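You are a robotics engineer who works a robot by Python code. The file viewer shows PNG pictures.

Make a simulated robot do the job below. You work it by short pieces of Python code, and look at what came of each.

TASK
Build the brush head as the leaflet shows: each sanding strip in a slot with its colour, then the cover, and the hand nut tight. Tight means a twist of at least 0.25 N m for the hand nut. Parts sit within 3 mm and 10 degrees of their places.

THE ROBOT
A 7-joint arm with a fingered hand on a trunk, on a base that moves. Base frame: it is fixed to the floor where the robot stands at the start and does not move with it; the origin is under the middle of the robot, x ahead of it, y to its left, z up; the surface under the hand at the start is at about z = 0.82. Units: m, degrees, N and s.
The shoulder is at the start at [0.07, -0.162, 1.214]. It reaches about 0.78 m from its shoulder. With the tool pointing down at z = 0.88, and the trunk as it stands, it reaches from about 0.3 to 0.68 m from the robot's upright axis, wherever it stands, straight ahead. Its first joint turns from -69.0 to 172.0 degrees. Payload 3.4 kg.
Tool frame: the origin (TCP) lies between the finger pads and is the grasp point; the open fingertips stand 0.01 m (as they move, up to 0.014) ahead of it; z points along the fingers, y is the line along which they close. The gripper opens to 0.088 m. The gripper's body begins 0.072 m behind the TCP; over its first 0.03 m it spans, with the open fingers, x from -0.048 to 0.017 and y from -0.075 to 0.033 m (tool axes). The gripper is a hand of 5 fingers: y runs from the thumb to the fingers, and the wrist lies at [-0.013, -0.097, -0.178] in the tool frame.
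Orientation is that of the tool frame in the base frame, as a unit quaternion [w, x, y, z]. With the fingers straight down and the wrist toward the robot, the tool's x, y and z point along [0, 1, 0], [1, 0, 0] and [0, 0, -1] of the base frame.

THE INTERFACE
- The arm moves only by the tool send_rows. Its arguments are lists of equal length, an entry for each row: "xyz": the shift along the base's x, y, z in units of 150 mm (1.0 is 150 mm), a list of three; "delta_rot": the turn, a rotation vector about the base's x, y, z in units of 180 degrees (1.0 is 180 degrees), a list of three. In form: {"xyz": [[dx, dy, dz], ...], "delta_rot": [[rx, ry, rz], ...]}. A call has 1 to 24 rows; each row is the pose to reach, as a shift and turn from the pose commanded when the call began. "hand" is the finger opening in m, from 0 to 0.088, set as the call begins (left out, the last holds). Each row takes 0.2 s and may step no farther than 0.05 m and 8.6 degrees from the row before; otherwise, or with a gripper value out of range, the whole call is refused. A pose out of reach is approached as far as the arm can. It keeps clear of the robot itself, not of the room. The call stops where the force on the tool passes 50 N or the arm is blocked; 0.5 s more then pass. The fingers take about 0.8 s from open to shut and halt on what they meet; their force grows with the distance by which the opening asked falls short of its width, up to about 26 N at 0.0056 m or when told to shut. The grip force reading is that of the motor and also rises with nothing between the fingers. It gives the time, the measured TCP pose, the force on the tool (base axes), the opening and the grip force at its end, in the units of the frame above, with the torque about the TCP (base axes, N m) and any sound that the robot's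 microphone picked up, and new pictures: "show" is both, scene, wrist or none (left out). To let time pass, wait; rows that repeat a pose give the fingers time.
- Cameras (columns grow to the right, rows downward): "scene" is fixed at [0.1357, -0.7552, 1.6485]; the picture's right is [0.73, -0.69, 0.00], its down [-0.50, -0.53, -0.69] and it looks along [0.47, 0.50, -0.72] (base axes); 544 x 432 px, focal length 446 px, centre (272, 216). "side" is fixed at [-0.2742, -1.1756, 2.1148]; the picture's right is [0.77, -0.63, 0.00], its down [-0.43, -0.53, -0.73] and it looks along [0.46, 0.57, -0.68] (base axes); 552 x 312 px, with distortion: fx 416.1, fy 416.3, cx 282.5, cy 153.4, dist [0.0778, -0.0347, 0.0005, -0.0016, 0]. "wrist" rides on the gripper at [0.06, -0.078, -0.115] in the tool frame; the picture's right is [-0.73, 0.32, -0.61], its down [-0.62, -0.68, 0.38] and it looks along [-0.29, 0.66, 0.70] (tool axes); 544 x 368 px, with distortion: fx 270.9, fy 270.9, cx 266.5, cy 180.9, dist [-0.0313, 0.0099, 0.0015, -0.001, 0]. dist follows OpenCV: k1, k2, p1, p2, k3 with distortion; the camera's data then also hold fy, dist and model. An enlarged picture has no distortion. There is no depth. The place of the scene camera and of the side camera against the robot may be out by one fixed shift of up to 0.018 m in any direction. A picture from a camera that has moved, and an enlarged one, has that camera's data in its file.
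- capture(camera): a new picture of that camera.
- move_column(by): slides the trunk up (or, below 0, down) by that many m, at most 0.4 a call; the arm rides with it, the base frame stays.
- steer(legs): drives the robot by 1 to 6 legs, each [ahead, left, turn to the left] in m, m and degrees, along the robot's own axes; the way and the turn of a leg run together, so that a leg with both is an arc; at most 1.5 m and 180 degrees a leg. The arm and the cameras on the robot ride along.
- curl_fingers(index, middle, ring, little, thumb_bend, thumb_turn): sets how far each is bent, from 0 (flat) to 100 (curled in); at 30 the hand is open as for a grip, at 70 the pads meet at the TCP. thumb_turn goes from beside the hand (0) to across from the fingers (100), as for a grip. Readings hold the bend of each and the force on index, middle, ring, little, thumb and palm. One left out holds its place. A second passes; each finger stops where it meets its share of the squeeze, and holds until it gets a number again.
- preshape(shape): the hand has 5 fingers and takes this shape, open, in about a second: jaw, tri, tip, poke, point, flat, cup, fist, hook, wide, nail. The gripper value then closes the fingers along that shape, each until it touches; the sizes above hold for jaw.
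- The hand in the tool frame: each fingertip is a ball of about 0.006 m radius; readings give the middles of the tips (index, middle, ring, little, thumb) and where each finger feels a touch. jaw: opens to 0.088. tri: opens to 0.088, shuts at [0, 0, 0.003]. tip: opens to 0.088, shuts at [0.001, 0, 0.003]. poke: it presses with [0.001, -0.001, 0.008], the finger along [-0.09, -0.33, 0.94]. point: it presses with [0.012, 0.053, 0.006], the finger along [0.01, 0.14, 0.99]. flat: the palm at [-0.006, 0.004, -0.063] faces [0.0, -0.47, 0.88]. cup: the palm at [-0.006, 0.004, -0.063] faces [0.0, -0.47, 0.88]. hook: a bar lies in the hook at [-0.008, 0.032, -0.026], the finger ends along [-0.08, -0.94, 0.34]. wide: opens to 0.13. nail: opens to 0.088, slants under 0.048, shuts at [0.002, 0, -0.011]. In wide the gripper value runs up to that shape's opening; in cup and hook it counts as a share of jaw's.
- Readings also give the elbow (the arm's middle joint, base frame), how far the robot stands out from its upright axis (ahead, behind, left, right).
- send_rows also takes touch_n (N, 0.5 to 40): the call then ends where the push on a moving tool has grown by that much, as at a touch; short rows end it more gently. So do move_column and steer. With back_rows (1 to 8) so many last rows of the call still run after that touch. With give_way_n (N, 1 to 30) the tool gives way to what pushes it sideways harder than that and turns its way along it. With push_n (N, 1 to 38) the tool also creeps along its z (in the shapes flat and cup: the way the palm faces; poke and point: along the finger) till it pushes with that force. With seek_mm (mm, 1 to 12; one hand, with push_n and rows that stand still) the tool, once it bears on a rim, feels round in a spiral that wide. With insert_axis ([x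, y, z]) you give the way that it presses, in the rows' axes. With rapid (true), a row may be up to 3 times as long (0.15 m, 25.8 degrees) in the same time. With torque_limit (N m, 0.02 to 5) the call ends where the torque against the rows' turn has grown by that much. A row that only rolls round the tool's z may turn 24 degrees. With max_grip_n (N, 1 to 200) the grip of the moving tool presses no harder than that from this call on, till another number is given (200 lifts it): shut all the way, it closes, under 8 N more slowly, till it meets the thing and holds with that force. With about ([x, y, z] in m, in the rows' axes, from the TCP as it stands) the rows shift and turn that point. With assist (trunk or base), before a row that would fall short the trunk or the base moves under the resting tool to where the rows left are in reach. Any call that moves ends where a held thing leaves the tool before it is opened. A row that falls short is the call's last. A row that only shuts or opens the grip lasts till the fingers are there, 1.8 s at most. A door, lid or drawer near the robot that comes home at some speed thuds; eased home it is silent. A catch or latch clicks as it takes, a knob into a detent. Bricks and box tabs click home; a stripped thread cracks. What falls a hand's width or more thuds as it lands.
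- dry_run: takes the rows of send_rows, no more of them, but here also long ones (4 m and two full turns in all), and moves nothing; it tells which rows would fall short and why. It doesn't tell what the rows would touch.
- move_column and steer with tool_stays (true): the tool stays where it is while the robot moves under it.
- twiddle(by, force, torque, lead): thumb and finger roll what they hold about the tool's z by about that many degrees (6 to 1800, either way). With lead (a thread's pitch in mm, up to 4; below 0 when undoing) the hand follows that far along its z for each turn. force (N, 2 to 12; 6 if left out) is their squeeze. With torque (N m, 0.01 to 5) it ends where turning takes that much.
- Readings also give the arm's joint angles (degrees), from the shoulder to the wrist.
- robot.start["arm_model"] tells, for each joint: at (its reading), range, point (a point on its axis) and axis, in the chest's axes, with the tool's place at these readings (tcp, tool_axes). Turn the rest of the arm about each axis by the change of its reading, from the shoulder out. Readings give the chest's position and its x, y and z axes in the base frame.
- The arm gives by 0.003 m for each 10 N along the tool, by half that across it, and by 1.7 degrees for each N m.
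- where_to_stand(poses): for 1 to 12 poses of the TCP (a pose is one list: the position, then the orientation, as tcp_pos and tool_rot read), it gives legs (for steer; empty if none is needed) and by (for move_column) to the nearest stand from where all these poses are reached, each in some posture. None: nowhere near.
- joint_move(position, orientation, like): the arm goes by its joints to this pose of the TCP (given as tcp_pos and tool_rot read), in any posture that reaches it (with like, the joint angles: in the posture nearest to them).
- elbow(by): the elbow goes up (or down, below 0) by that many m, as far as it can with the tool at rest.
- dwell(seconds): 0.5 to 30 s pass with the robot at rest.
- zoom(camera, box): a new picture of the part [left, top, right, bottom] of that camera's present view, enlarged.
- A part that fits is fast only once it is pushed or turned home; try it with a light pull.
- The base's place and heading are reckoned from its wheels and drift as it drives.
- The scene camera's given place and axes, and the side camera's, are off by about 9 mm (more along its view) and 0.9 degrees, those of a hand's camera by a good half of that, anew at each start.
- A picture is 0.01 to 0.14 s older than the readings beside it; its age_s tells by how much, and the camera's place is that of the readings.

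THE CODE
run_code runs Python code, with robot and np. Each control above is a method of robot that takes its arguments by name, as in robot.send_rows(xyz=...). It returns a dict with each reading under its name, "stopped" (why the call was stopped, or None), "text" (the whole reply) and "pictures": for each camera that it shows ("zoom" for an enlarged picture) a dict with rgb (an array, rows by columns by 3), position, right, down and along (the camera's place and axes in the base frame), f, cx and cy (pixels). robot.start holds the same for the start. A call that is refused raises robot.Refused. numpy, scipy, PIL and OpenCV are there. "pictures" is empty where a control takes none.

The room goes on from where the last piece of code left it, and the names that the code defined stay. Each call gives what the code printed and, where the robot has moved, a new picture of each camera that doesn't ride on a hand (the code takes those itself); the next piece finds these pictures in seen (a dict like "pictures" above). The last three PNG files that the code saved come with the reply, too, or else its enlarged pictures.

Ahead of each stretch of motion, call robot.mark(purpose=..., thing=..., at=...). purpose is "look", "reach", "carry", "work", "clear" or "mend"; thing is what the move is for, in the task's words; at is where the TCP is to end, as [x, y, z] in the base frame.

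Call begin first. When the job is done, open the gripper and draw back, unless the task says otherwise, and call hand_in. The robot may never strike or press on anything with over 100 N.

Request:
begin()

```text
The code runs in /workdir/runs/start0.
time_s: 0.0
tcp_pos: [0.4528, 0.0636, 1.1649]
tool_rot: [-0.001, 0.708, 0.706, 0.001]
contact_force: [0.0, -1.5, -0.1]
wrist_torque: [0.01, 0.01, 0.0]
gripper_width: 0.0875
grip_force: 0.2
shape: jaw
bend: [30.0, 30.0, 30.0, 30.0, 30.0, 97.0]
finger forces: [0.1, 0.1, 0.0, 0.0, 0.0, 0.1]
fingertips: [[0.0049, 0.049, 0.0029], [-0.0086, 0.0504, 0.0035], [-0.0239, 0.0504, -0.0001], [-0.0359, 0.0485, -0.0159], [0.0005, -0.0498, 0.0009]]
joint angles: [123.7, 13.6, -100.1, 109.3, 83.3, -80.8, 96.6]
elbow: [0.3279, -0.2021, 1.3799]
trunk travel left (down, up): [-0.7, 0.24]
robot x, y, heading: [-0.0004, 0.0009, 0.0]
stands out: [0.516, 0.261, 0.261, 0.265]
chest position: [0.0015, -0.0012, 1.2122]
chest axes: [[1.0, 0.0, -0.0008], [0.0, 1.0, 0.0008], [0.0008, -0.0008, 1.0]]
at 0 s; pictures: scene, side
```

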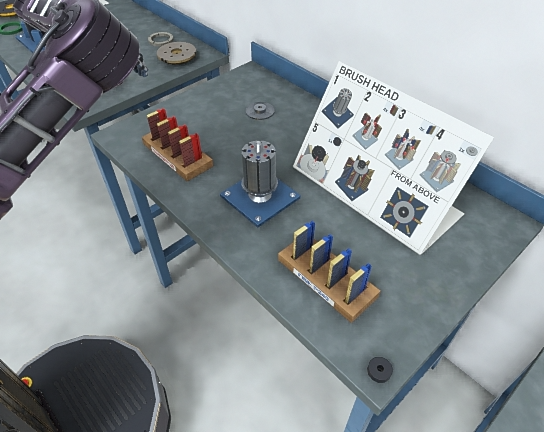

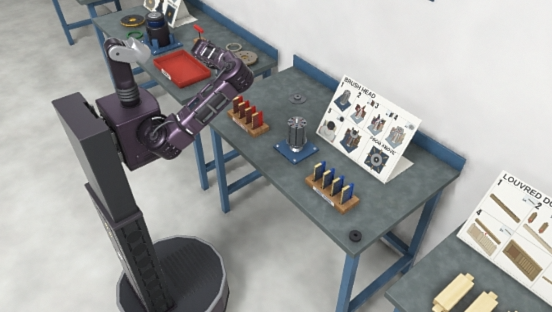

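```python
import numpy as np
from PIL import Image
print(robot.start.keys())
for k,v in robot.start.items():
    if k not in('pictures','text'): print(k, v)
z=robot.zoom(camera='scene',box=[285,50,505,260])
print(z.keys(), {k:v for k,v in z['pictures']['zoom'].items() if k!='rgb'}, z['pictures']['zoom']['rgb'].shape)
Image.fromarray(z['pictures']['zoom']['rgb']).save('leaf.png')
z=robot.zoom(camera='scene',box=[210,125,310,230])
Image.fromarray(z['pictures']['zoom']['rgb']).save('hub.png')
w=robot.capture(camera='wrist')
Image.fromarray(w['pictures']['wrist']['rgb']).save('w.png')
print({k:v for k,v in w['pictures']['wrist'].items() if k!='rgb'})
```

```text
dict_keys(['stopped', 'text', 'time_s', 'tcp_pos', 'tool_rot', 'contact_force', 'wrist_torque', 'gripper_width', 'grip_force', 'shape', 'bend', 'finger forces', 'fingertips', 'joint angles', 'elbow', 'trunk travel left (down, up)', 'robot x, y, heading', 'stands out', 'chest position', 'chest axes', 'pictures', 'arm_model'])
stopped None
time_s 0.0
tcp_pos [0.4528, 0.0636, 1.1649]
tool_rot [-0.001, 0.708, 0.706, 0.001]
contact_force [0.0, -1.5, -0.1]
wrist_torque [0.01, 0.01, 0.0]
gripper_width 0.0875
grip_force 0.2
shape jaw
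bend [30.0, 30.0, 30.0, 30.0, 30.0, 97.0]
finger forces [0.1, 0.1, 0.0, 0.0, 0.0, 0.1]
fingertips [[0.0049, 0.049, 0.0029], [-0.0086, 0.0504, 0.0035], [-0.0239, 0.0504, -0.0001], [-0.0359, 0.0485, -0.0159], [0.0005, -0.0498, 0.0009]]
joint angles [123.7, 13.6, -100.1, 109.3, 83.3, -80.8, 96.6]
elbow [0.3279, -0.2021, 1.3799]
trunk travel left (down, up) [-0.7, 0.24]
robot x, y, heading [-0.0004, 0.0009, 0.0]
stands out [0.516, 0.261, 0.261, 0.265]
chest position [0.0015, -0.0012, 1.2122]
chest axes [[1.0, 0.0, -0.0008], [0.0, 1.0, 0.0008], [0.0008, -0.0008, 1.0]]
arm_model {'at': [123.72, 13.62, -100.12, 109.27, 83.27, -80.79, 96.6], 'range': [[-66.0, 170.0], [-23.0, 147.0], [-147.0, 147.0], [2.0, 144.0], [-164.0, 164.0], [-81.0, 81.0], [-172.0, 172.0]], 'point': [[0.069, -0.0941, 0.0001], [0.069, -0.1606, 0.0002], [0.1439, -0.1824, 0.0503], [0.3269, -0.2059, 0.1666], [0.352, -0.1213, 0.1647], [0.3533, 0.0528, 0.13], [0.3865, 0.0527, 0.0861]], 'axis': [[0.0, -1.0, 0.0008], [0.5558, -0.0007, -0.8313], [0.808, -0.235, 0.5403], [-0.5128, 0.1714, 0.8413], [0.0074, 0.9807, -0.1953], [0.7925, 0.1134, 0.5993], [0.6032, -0.0001, -0.7976]], 'slides': [False, False, False, False, False, False, False], 'tcp': [0.4505, 0.0654, -0.0476], 'tool_axes': [[0.0013, 1.0, 0.0008], [1.0, -0.0013, 0.0017], [0.0017, 0.0008, -1.0]]}
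dict_keys(['stopped', 'text', '2.06 times; it has an f, cx and cy of its own', 'pictures']) {'position': array([ 0.1357, -0.7552,  1.6485]), 'right': array([ 0.7282, -0.6854,  0.    ]), 'down': array([-0.4967, -0.5278, -0.689 ]), 'along': array([ 0.4722,  0.5017, -0.7248]), 'f': 918.4, 'cx': 19.0, 'cy': 341.5, 'age_s': 0.026} (432, 544, 3)
{'position': array([0.3752, 0.1241, 1.2796]), 'right': array([ 0.3211, -0.728 ,  0.6056]), 'down': array([-0.6818, -0.6216, -0.3858]), 'along': array([ 0.6573, -0.289 , -0.696 ]), 'f': 270.9, 'cx': 266.5, 'cy': 180.9, 'fy': 270.9, 'dist': array([-0.0313,  0.0099,  0.0015, -0.001 ,  0.    ]), 'model': 'radial', 'age_s': 0.031}
at 0 s; pictures: leaf.png, hub.png, w.png
```

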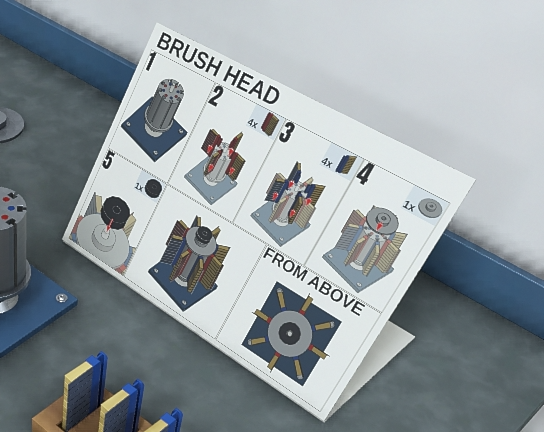

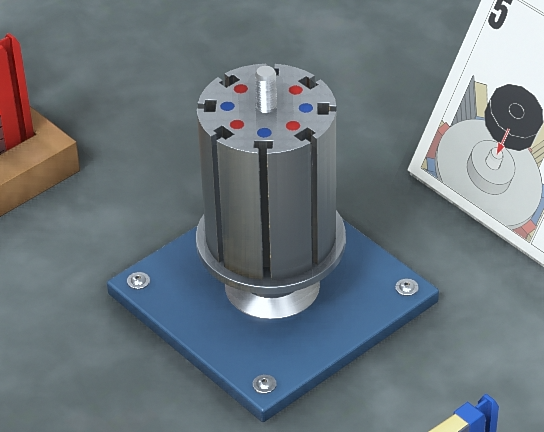

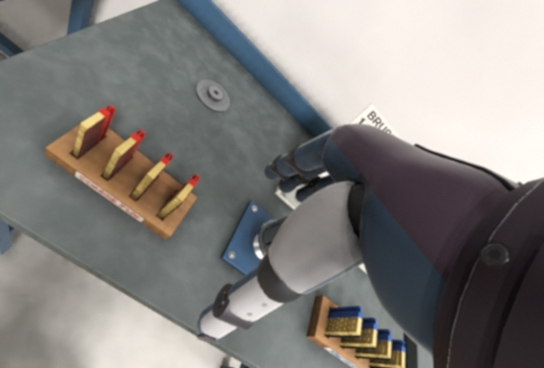

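```python
def zs(cam,box,name,up=2):
    z=robot.zoom(camera=cam,box=box)
    p=z['pictures']['zoom']
    im=Image.fromarray(p['rgb'])
    if up!=1: im=im.resize((im.width*up,im.height*up),Image.LANCZOS)
    im.save(name)
    return p
p=zs('scene',[315,75,415,155],'a.png')
p=zs('scene',[380,100,480,190],'b.png')
p=zs('scene',[295,135,395,215],'c.png')
```

```text
at 0 s; pictures: a.png, b.png, c.png
```

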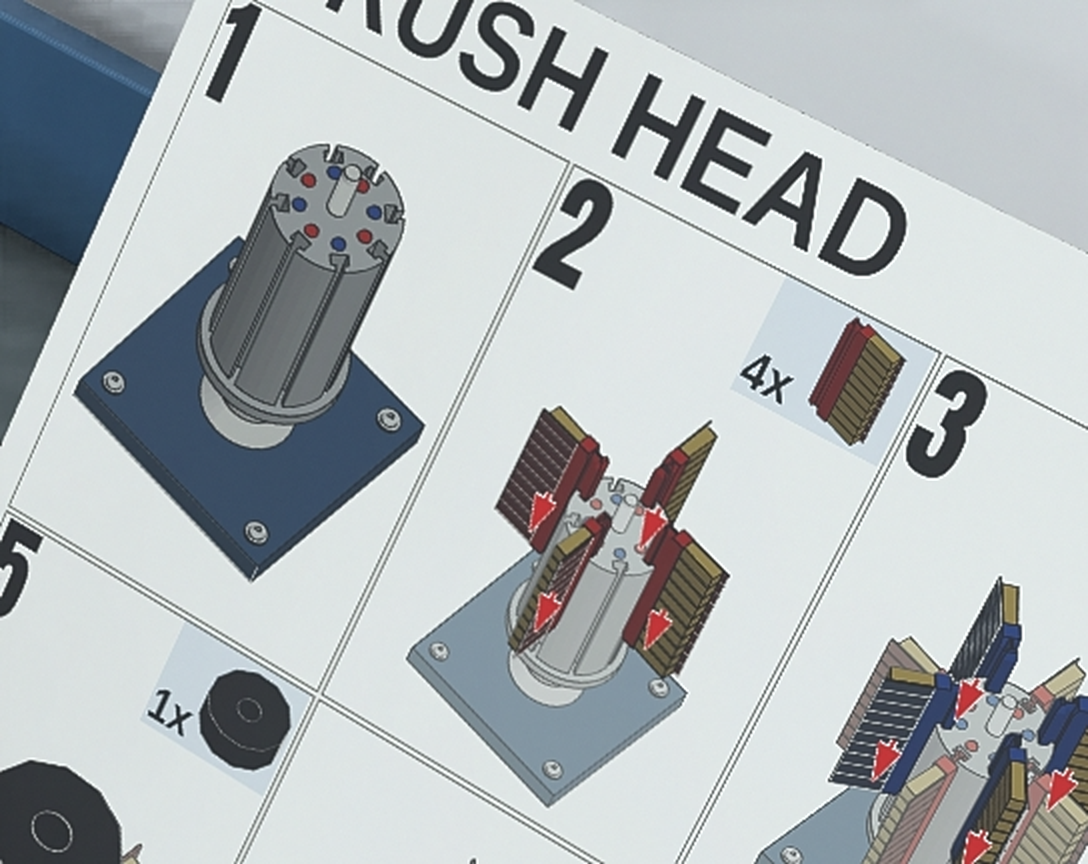

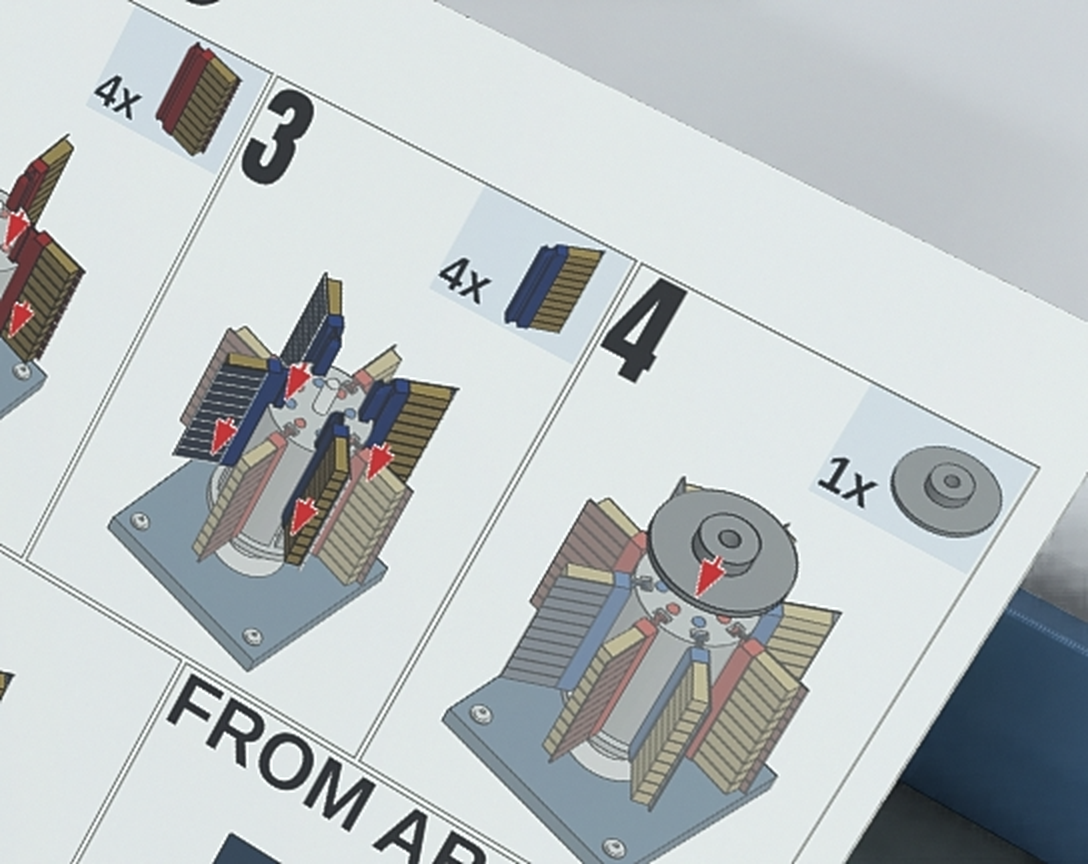

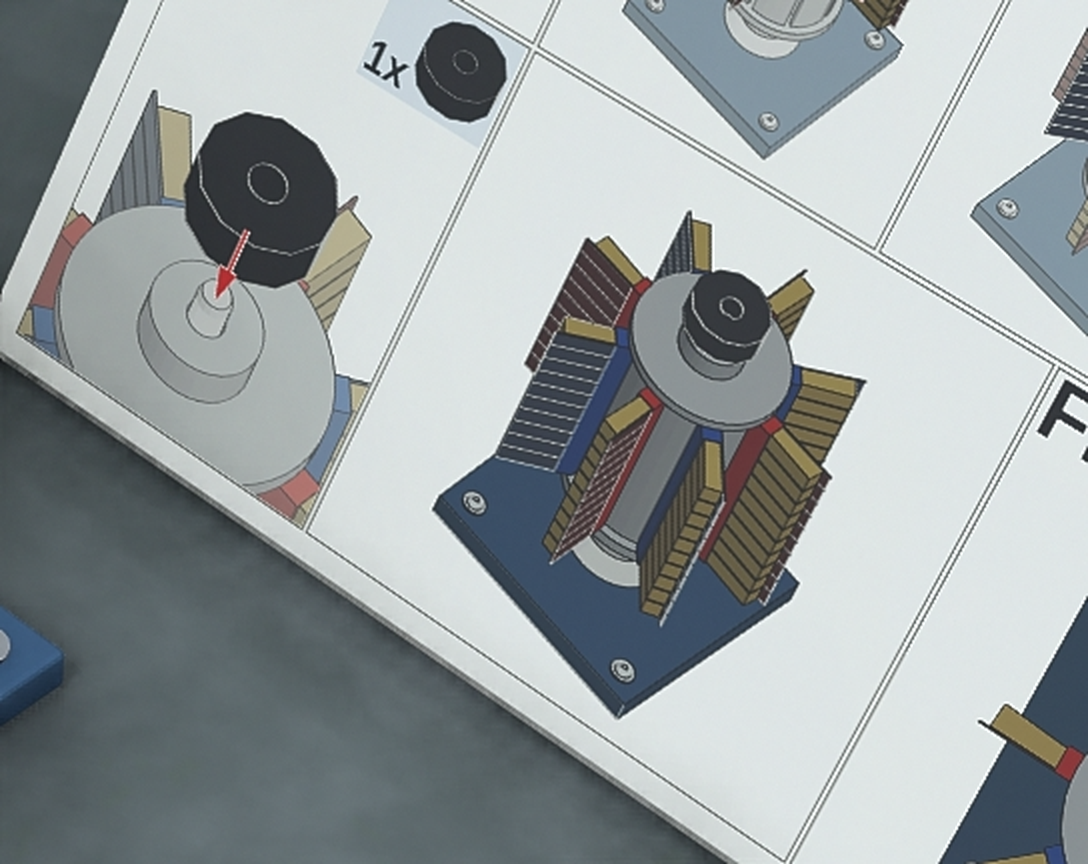

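```python
pr=zs('scene',[130,100,225,185],'a.png')
pb=zs('scene',[270,215,390,325],'b.png')
p=zs('scene',[365,165,460,250],'c.png')
```

```text
at 0 s; pictures: a.png, b.png, c.png
```

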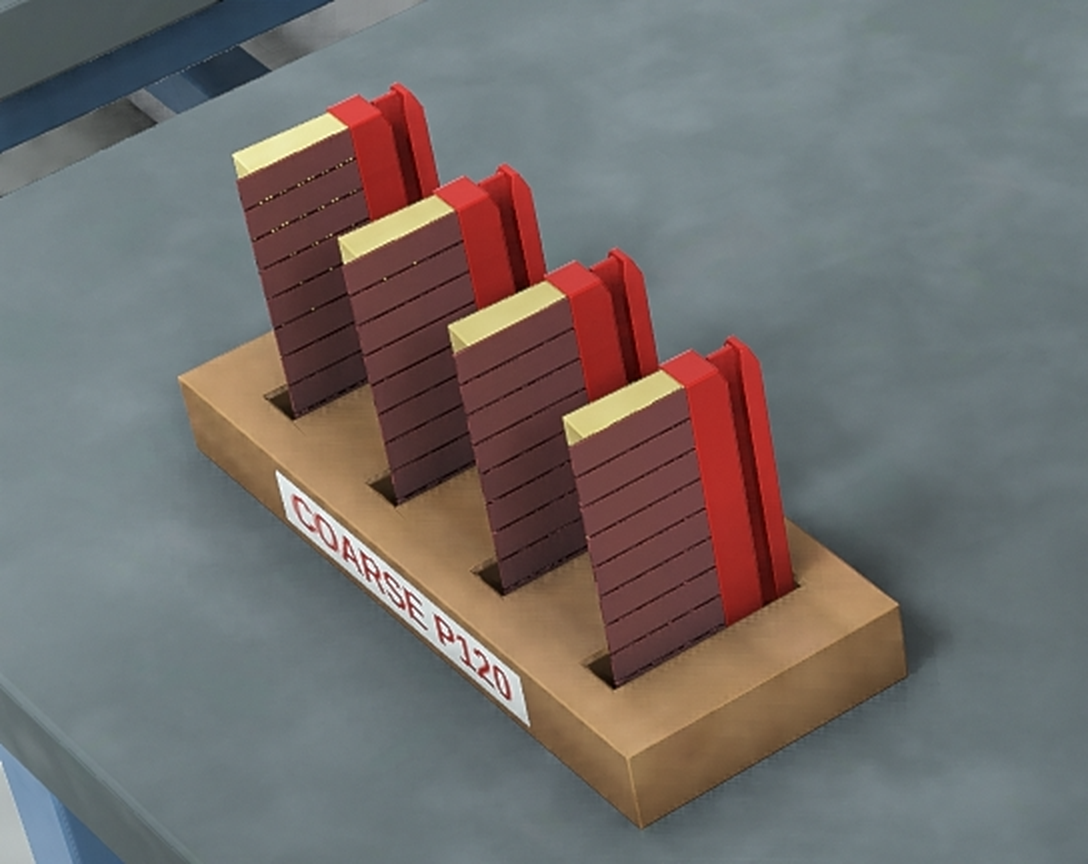

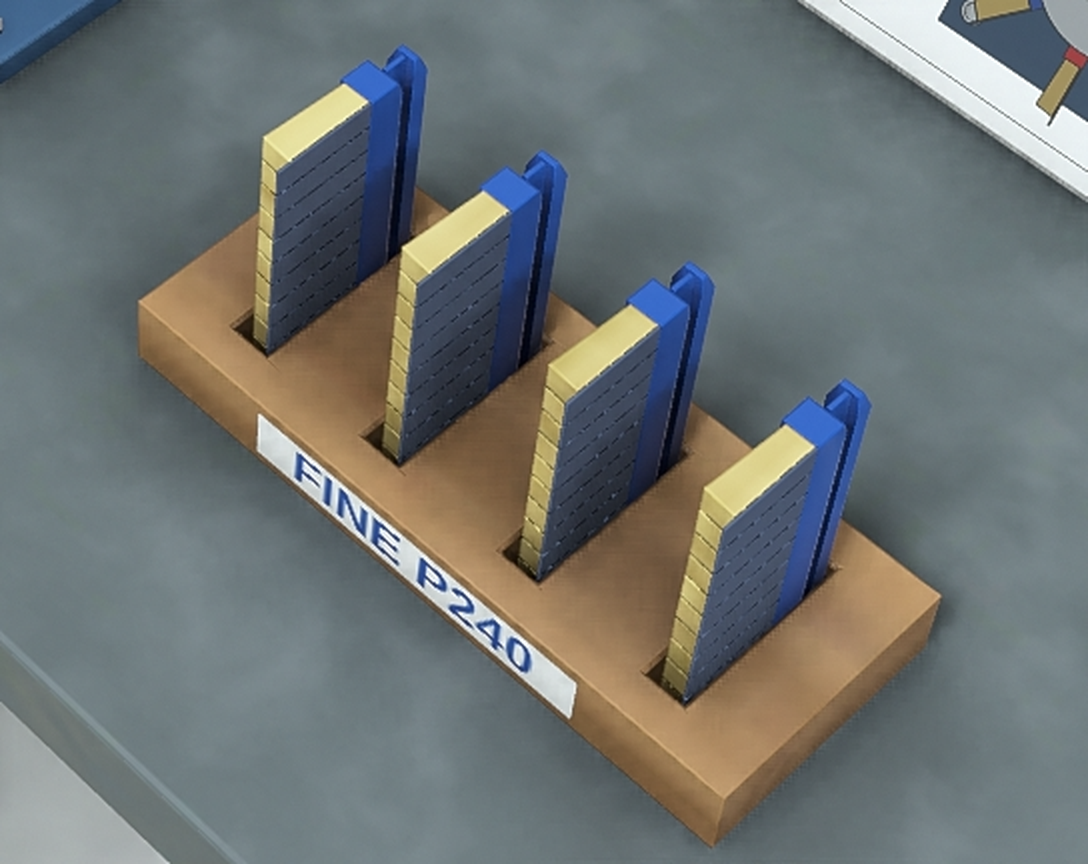

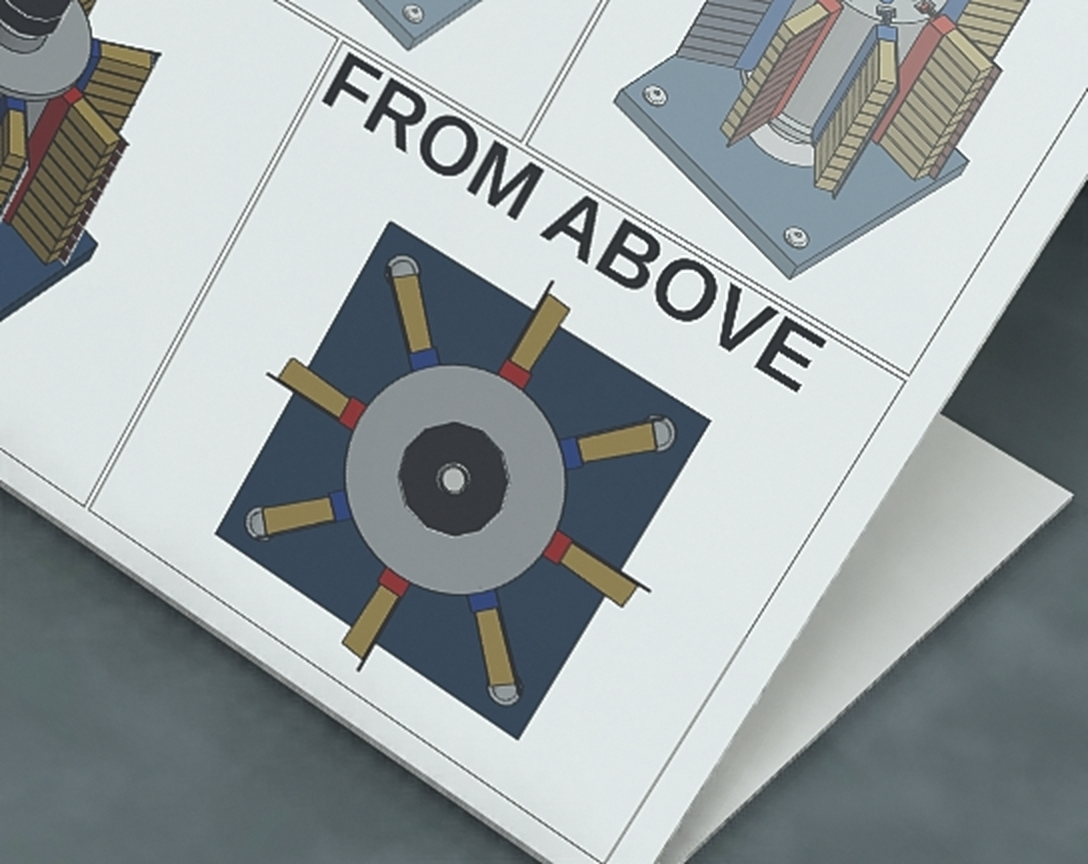

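```python
import pickle
P={}
def zs(cam,box,name=None,up=2,key=None):
    z=robot.zoom(camera=cam,box=[float(b) for b in box])
    p=z['pictures']['zoom']
    if name:
        im=Image.fromarray(p['rgb'])
        if up!=1: im=im.resize((im.width*up,im.height*up),Image.LANCZOS)
        im.save(name)
    if key: P[key]=p
    return p
P['s_red']=pr;P['s_blue']=pb
p=zs('scene',[235,132,285,172],'a.png',key='s_hubtop');print(p['f'],p['cx'],p['cy'])
p=zs('scene',[230,88,290,134],'b.png',key='s_cover');print(p['f'],p['cx'],p['cy'])
p=zs('scene',[350,345,410,393],'c.png',key='s_nut');print(p['f'],p['cx'],p['cy'])
```

```text
4821.5 401.6 907.2
4047.7 380.8 1168.0
4017.9 -700.0 -1161.0
at 0 s; pictures: a.png, b.png, c.png
```

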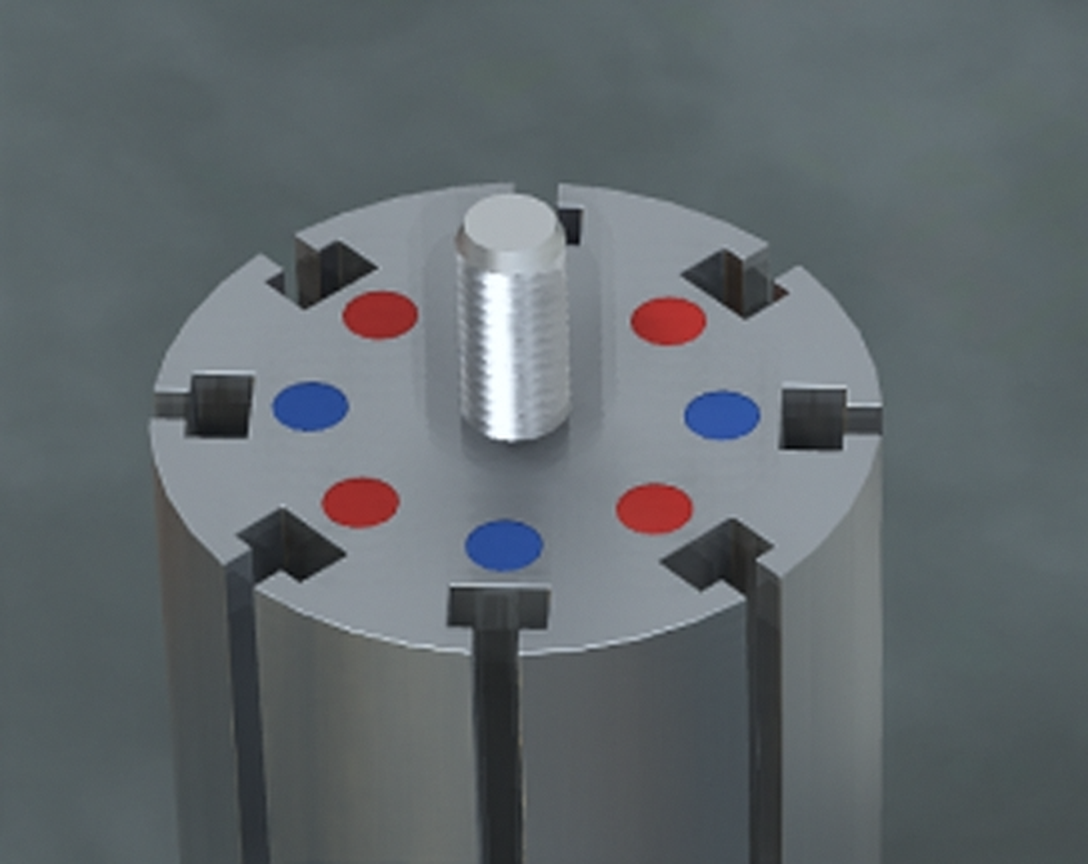

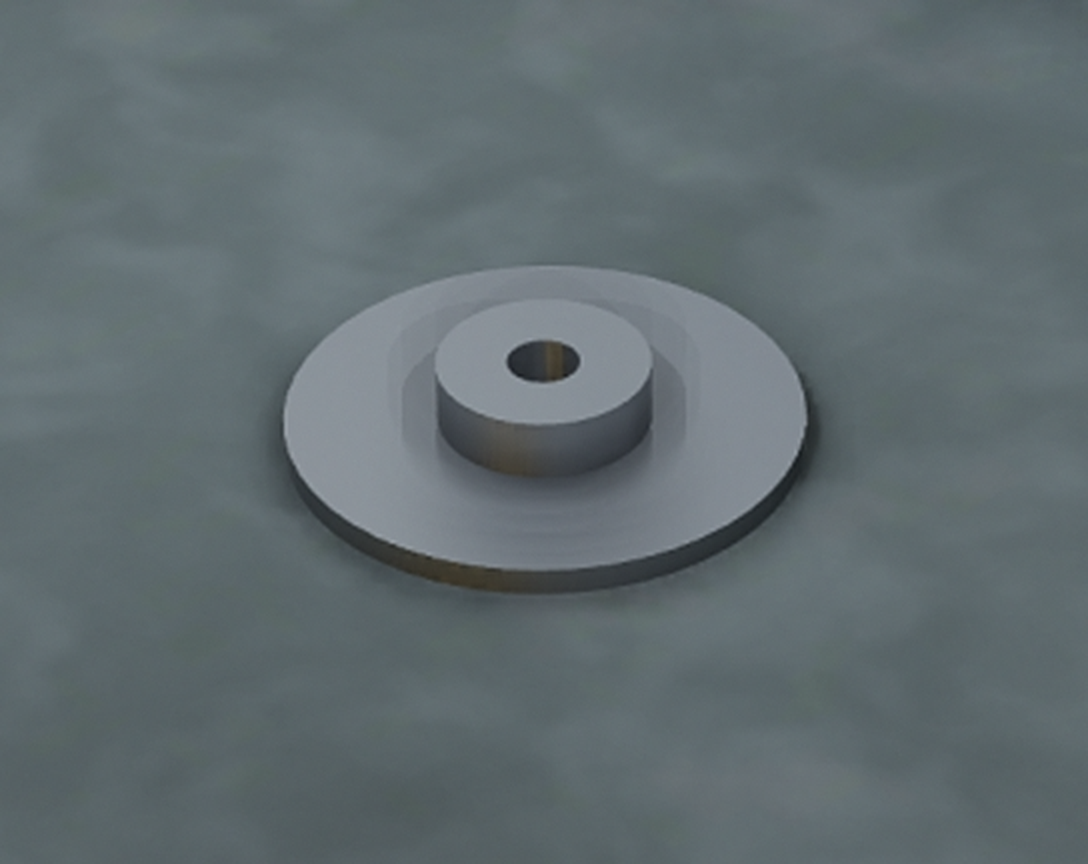

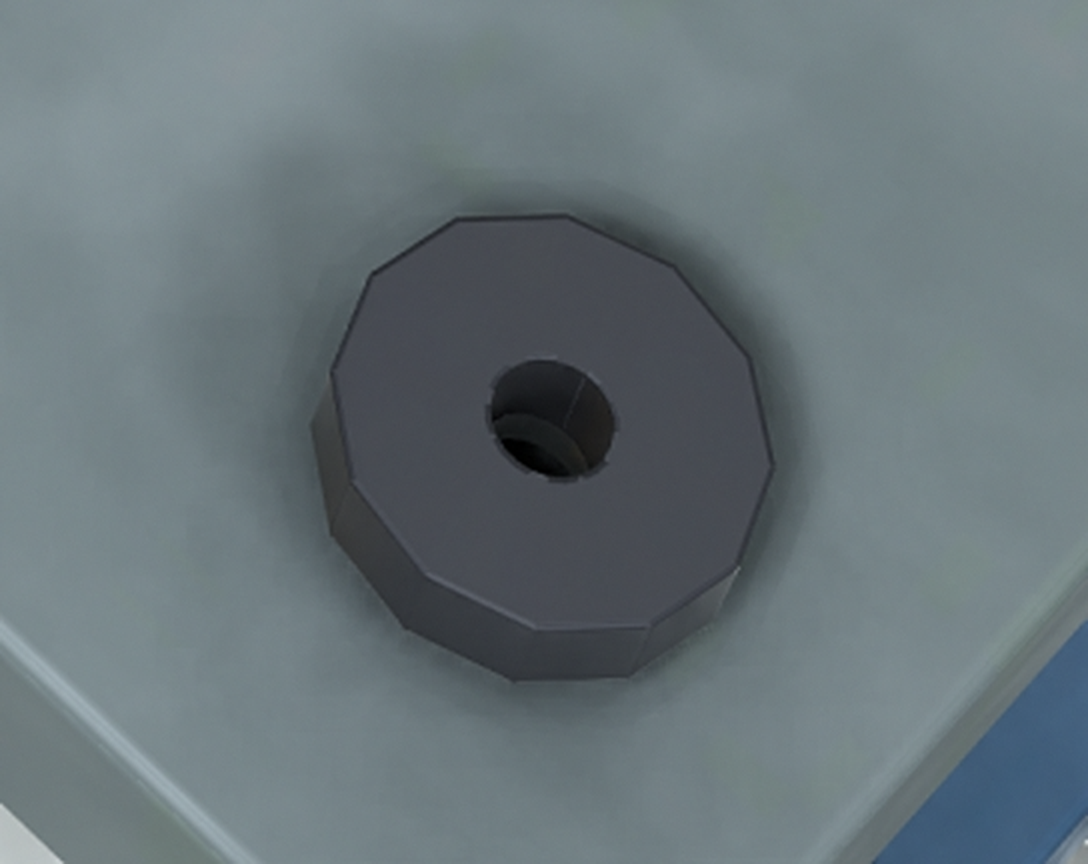

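```python
p=zs('wrist',[40,95,215,245],'a.png',key='w0_red');print({k:v for k,v in p.items() if k!='rgb'})
p=zs('wrist',[180,70,250,120],'b.png',key='w0_cover');print(p['f'],p['cx'],p['cy'])
p=zs('wrist',[210,190,300,285],'c.png',key='w0_base');print(p['f'],p['cx'],p['cy'])
```

```text
{'position': array([0.3752, 0.1241, 1.2796]), 'right': array([ 0.3211, -0.728 ,  0.6056]), 'down': array([-0.6818, -0.6216, -0.3858]), 'along': array([ 0.6573, -0.289 , -0.696 ]), 'f': 658.6, 'cx': 614.8, 'cy': 213.5, 'age_s': 0.031}
1976.7 650.2 816.8
1054.5 316.6 -35.5
at 0 s; pictures: a.png, b.png, c.png
```

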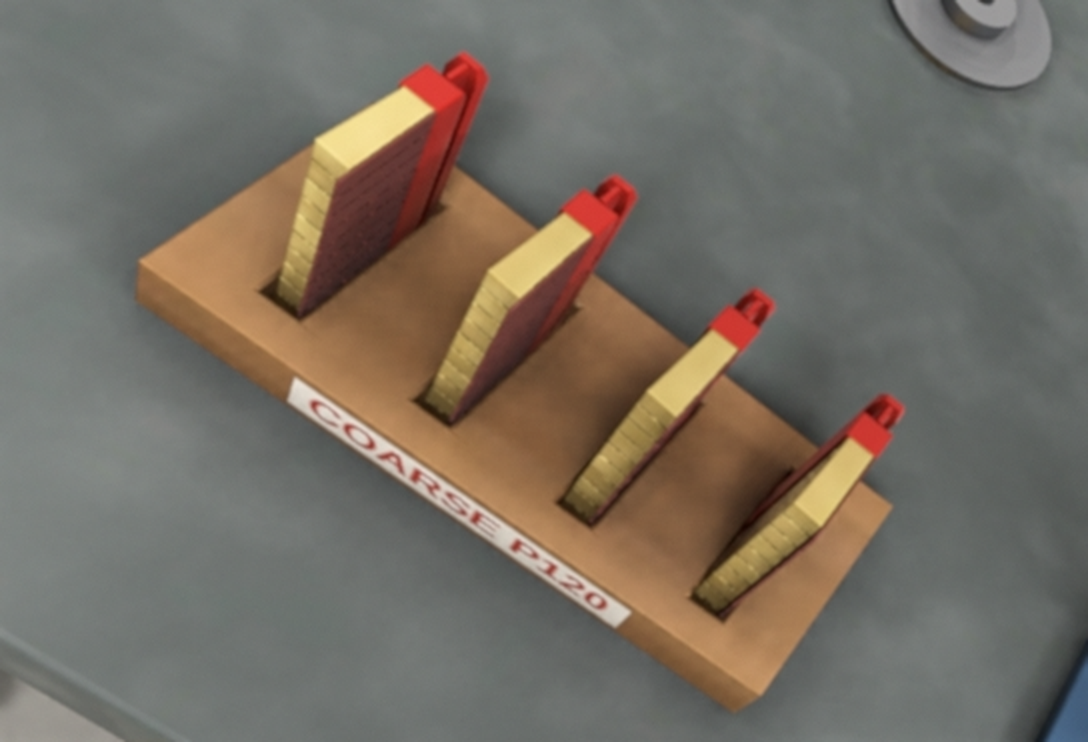

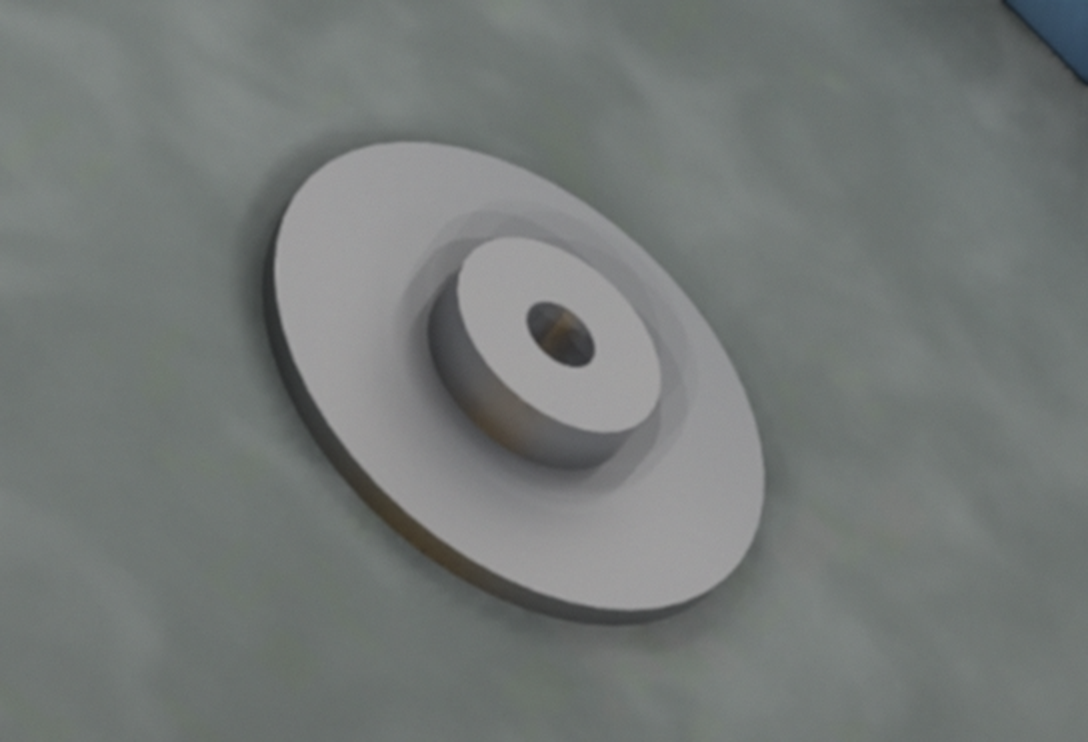

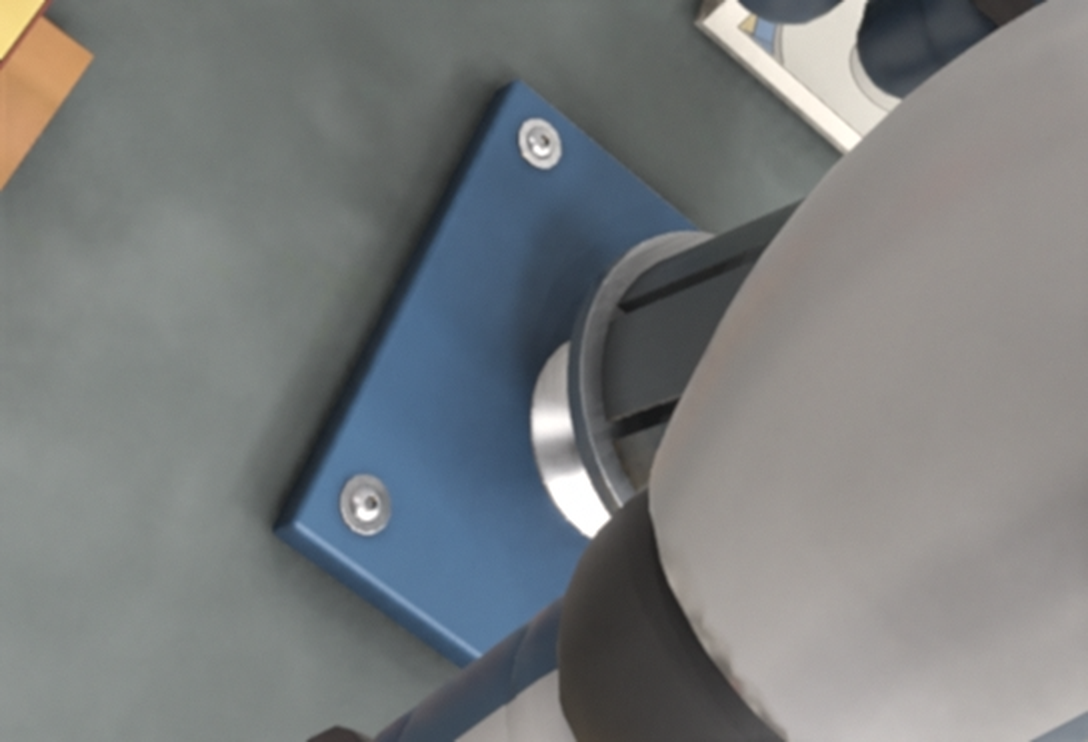

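```python
p=zs('wrist',[300,285,420,367],'a.png',key='w0_blue');print(p['f'],p['cx'],p['cy'])
p=zs('scene',[340,255,385,310],'b.png',key='s_b4');print(p['f'],p['cx'],p['cy'])
p=zs('scene',[215,135,305,228],'c.png',key='s_hub');print(p['f'],p['cx'],p['cy'])
```

```text
1186.9 -145.0 -457.8
3506.5 -438.8 -306.3
2073.8 327.7 376.3
at 0 s; pictures: a.png, b.png, c.png
```

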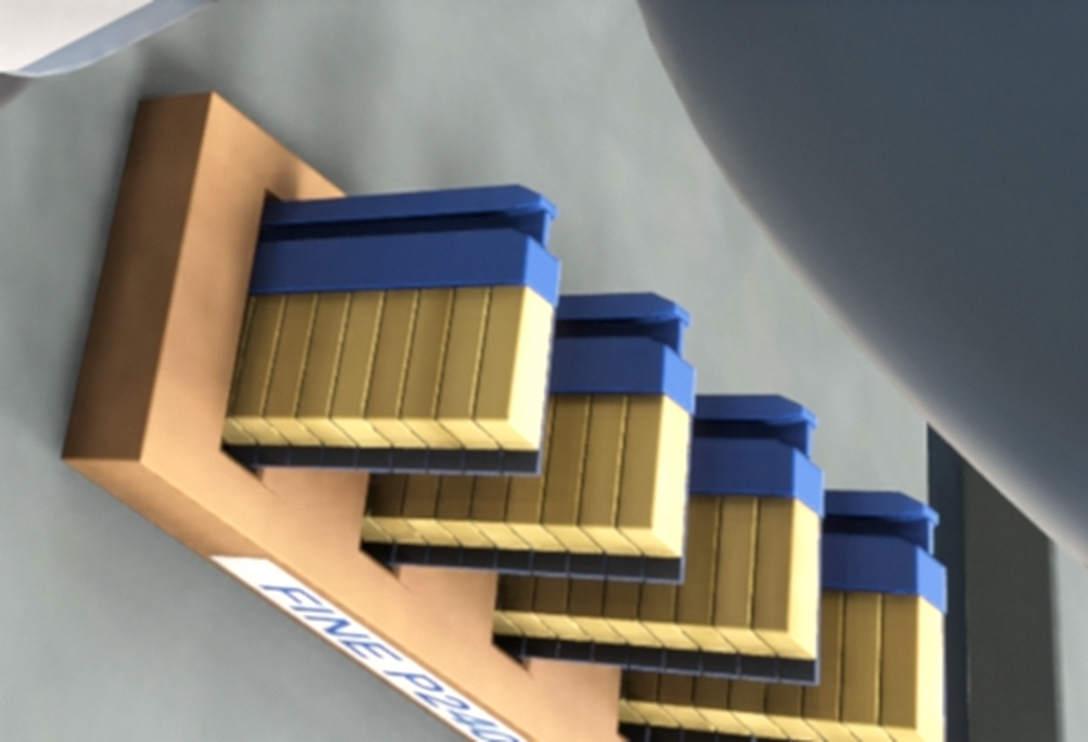

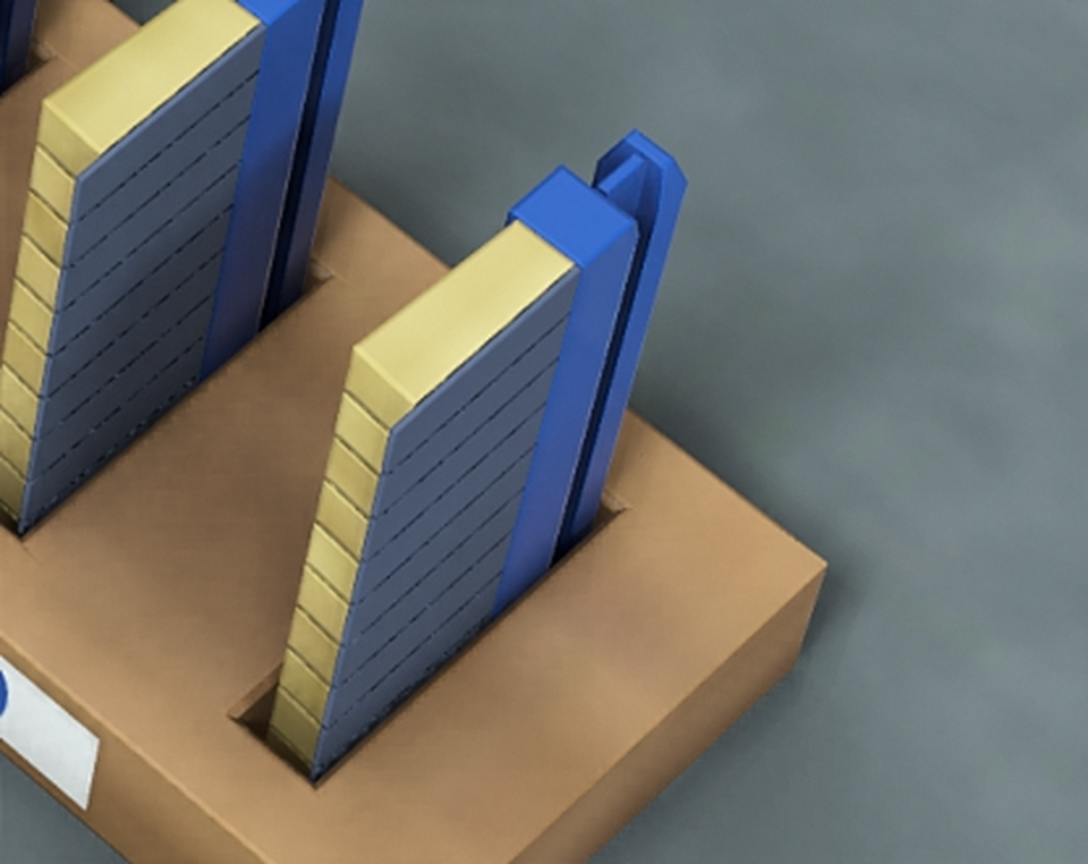

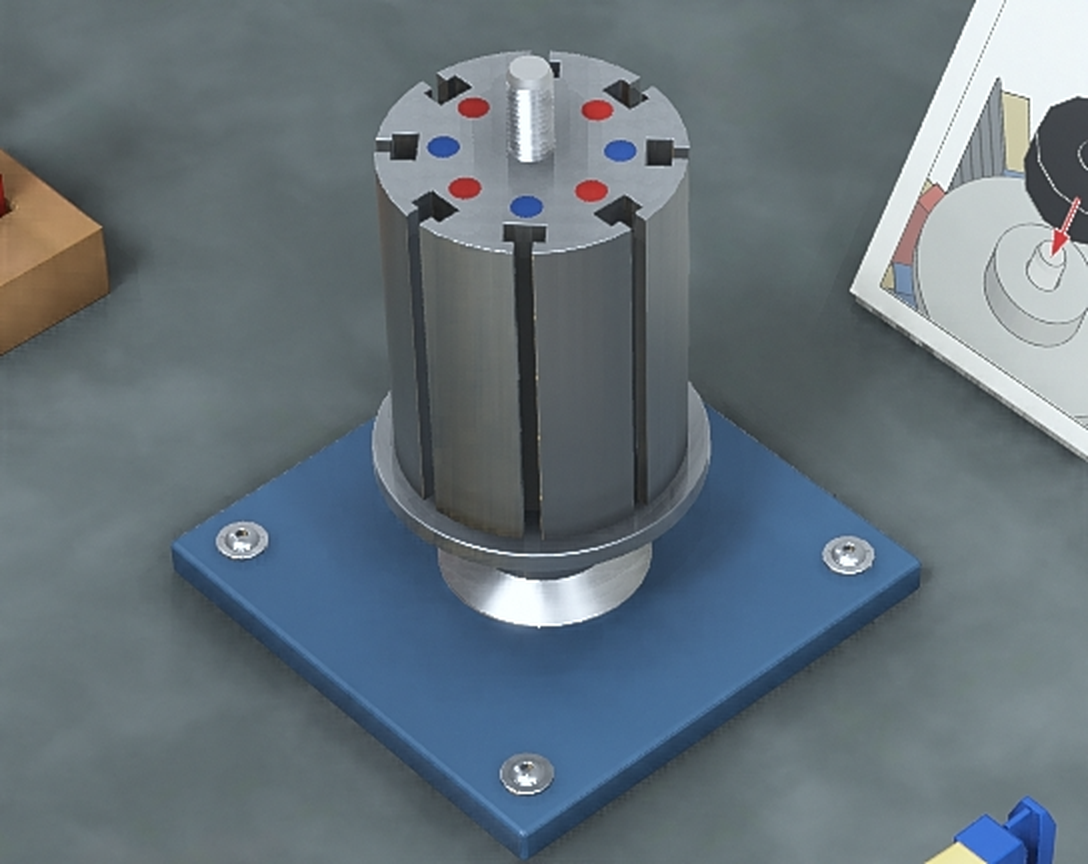

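```python
from scipy.spatial.transform import Rotation as Rot
from scipy.optimize import least_squares
np.set_printoptions(precision=4,suppress=True,linewidth=160)
def camR(p):
    R=np.array([p['right'],p['down'],p['along']],float).T
    U,_,Vt=np.linalg.svd(R);return U@Vt
def ray(p,uv,up=2):
    u,v=np.array(uv,float)/up
    d=camR(p)@np.array([(u-p['cx'])/p['f'],(v-p['cy'])/p['f'],1.])
    return np.array(p['position'],float),d/np.linalg.norm(d)
def tri(obs):
    A=np.zeros((3,3));b=np.zeros(3);rs=[]
    for k,uv in obs:
        o,d=ray(P[k],uv);M=np.eye(3)-np.outer(d,d);A+=M;b+=M@o;rs.append((o,M))
    X=np.linalg.solve(A,b)
    return X,[round(float(np.linalg.norm(M@(X-o))*1000),1) for o,M in rs]
def onz(k,uv,z):
    o,d=ray(P[k],uv);return o+d*(z-o[2])/d[2]
OBS={
'rr_tFL':[('s_red',(179,378)),('w0_red',(139,262))],
'rr_tFR':[('s_red',(630,757)),('w0_red',(761,695))],
'rr_tBR':[('s_red',(899,604)),('w0_red',(892,507))],
'rr_bFR':[('s_red',(641,828)),('w0_red',(736,712))],
'r1_oL':[('s_red',(232,155)),('w0_red',(315,140))],
'r1_iR':[('s_red',(346,127)),('w0_red',(434,110))],
'r2_oL':[('s_red',(338,239)),('w0_red',(488,270))],
'r2_iR':[('s_red',(455,210)),('w0_red',(593,234))],
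'r3_oL':[('s_red',(448,326)),('w0_red',(648,390))],
'r3_iR':[('s_red',(566,296)),('w0_red',(739,350))],
'r4_oL':[('s_red',(563,418)),('w0_red',(796,502))],
'r4_iR':[('s_red',(683,386)),('w0_red',(874,457))],
'cover':[('s_cover',(543,360)),('w0_cover',(561,334))],
'scrFL':[('s_hub',(241,533)),('w0_base',(370,503))],
'br_tFL':[('s_blue',(138,302)),('w0_blue',(140,460))],
'b1_oL':[('s_blue',(264,137)),('w0_blue',(507,419))],
'b1_iL':[('s_blue',(345,83)),('w0_blue',(526,286))],
}
for k,o in OBS.items(): print(k,*tri(o))
```

```text
rr_tFL [0.5625 0.262  0.8731] [17.4, 17.4]
rr_tFR [0.566  0.0544 0.8603] [18.2, 18.2]
rr_tBR [0.6553 0.0538 0.858 ] [19.5, 19.5]
rr_bFR [0.5656 0.0544 0.8364] [17.8, 17.8]
r1_oL [0.5845 0.2396 0.9447] [17.7, 17.7]
r1_iR [0.6153 0.2308 0.9423] [18.2, 18.2]
r2_oL [0.5857 0.1909 0.9416] [17.7, 17.7]
r2_iR [0.6164 0.181  0.9397] [18.2, 18.2]
r3_oL [0.5863 0.1411 0.9395] [17.7, 17.7]
r3_iR [0.6163 0.1305 0.9381] [18.3, 18.3]
r4_oL [0.5866 0.0905 0.9375] [17.7, 17.7]
r4_iR [0.6166 0.0799 0.9363] [18.5, 18.5]
cover [0.9332 0.1604 0.8445] [22.0, 22.0]
scrFL [ 0.6103 -0.0633  0.8452] [19.1, 19.1]
br_tFL [ 0.5651 -0.3008  0.8491] [18.3, 18.3]
b1_oL [ 0.5861 -0.3286  0.9262] [18.3, 18.3]
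b1_iL [ 0.6156 -0.331   0.9265] [18.7, 18.7]
at 0 s; pictures: none, as the robot has not moved
```

```python
p=zs('scene',[105,40,175,95],'a.png',key='s_fing0');print(p['f'],p['cx'],p['cy'])
p=zs('wrist',[250,125,350,215],'b.png',key='w0_fing');print(p['f'],p['cx'],p['cy'])
p=zs('wrist',[185,265,285,350],'c.png',key='w0_thumb');print(p['f'],p['cx'],p['cy'])
```

```text
3469.4 1297.8 1370.1
1112.0 133.3 230.7
1162.3 408.1 -361.5
at 0 s; pictures: a.png, b.png, c.png
```

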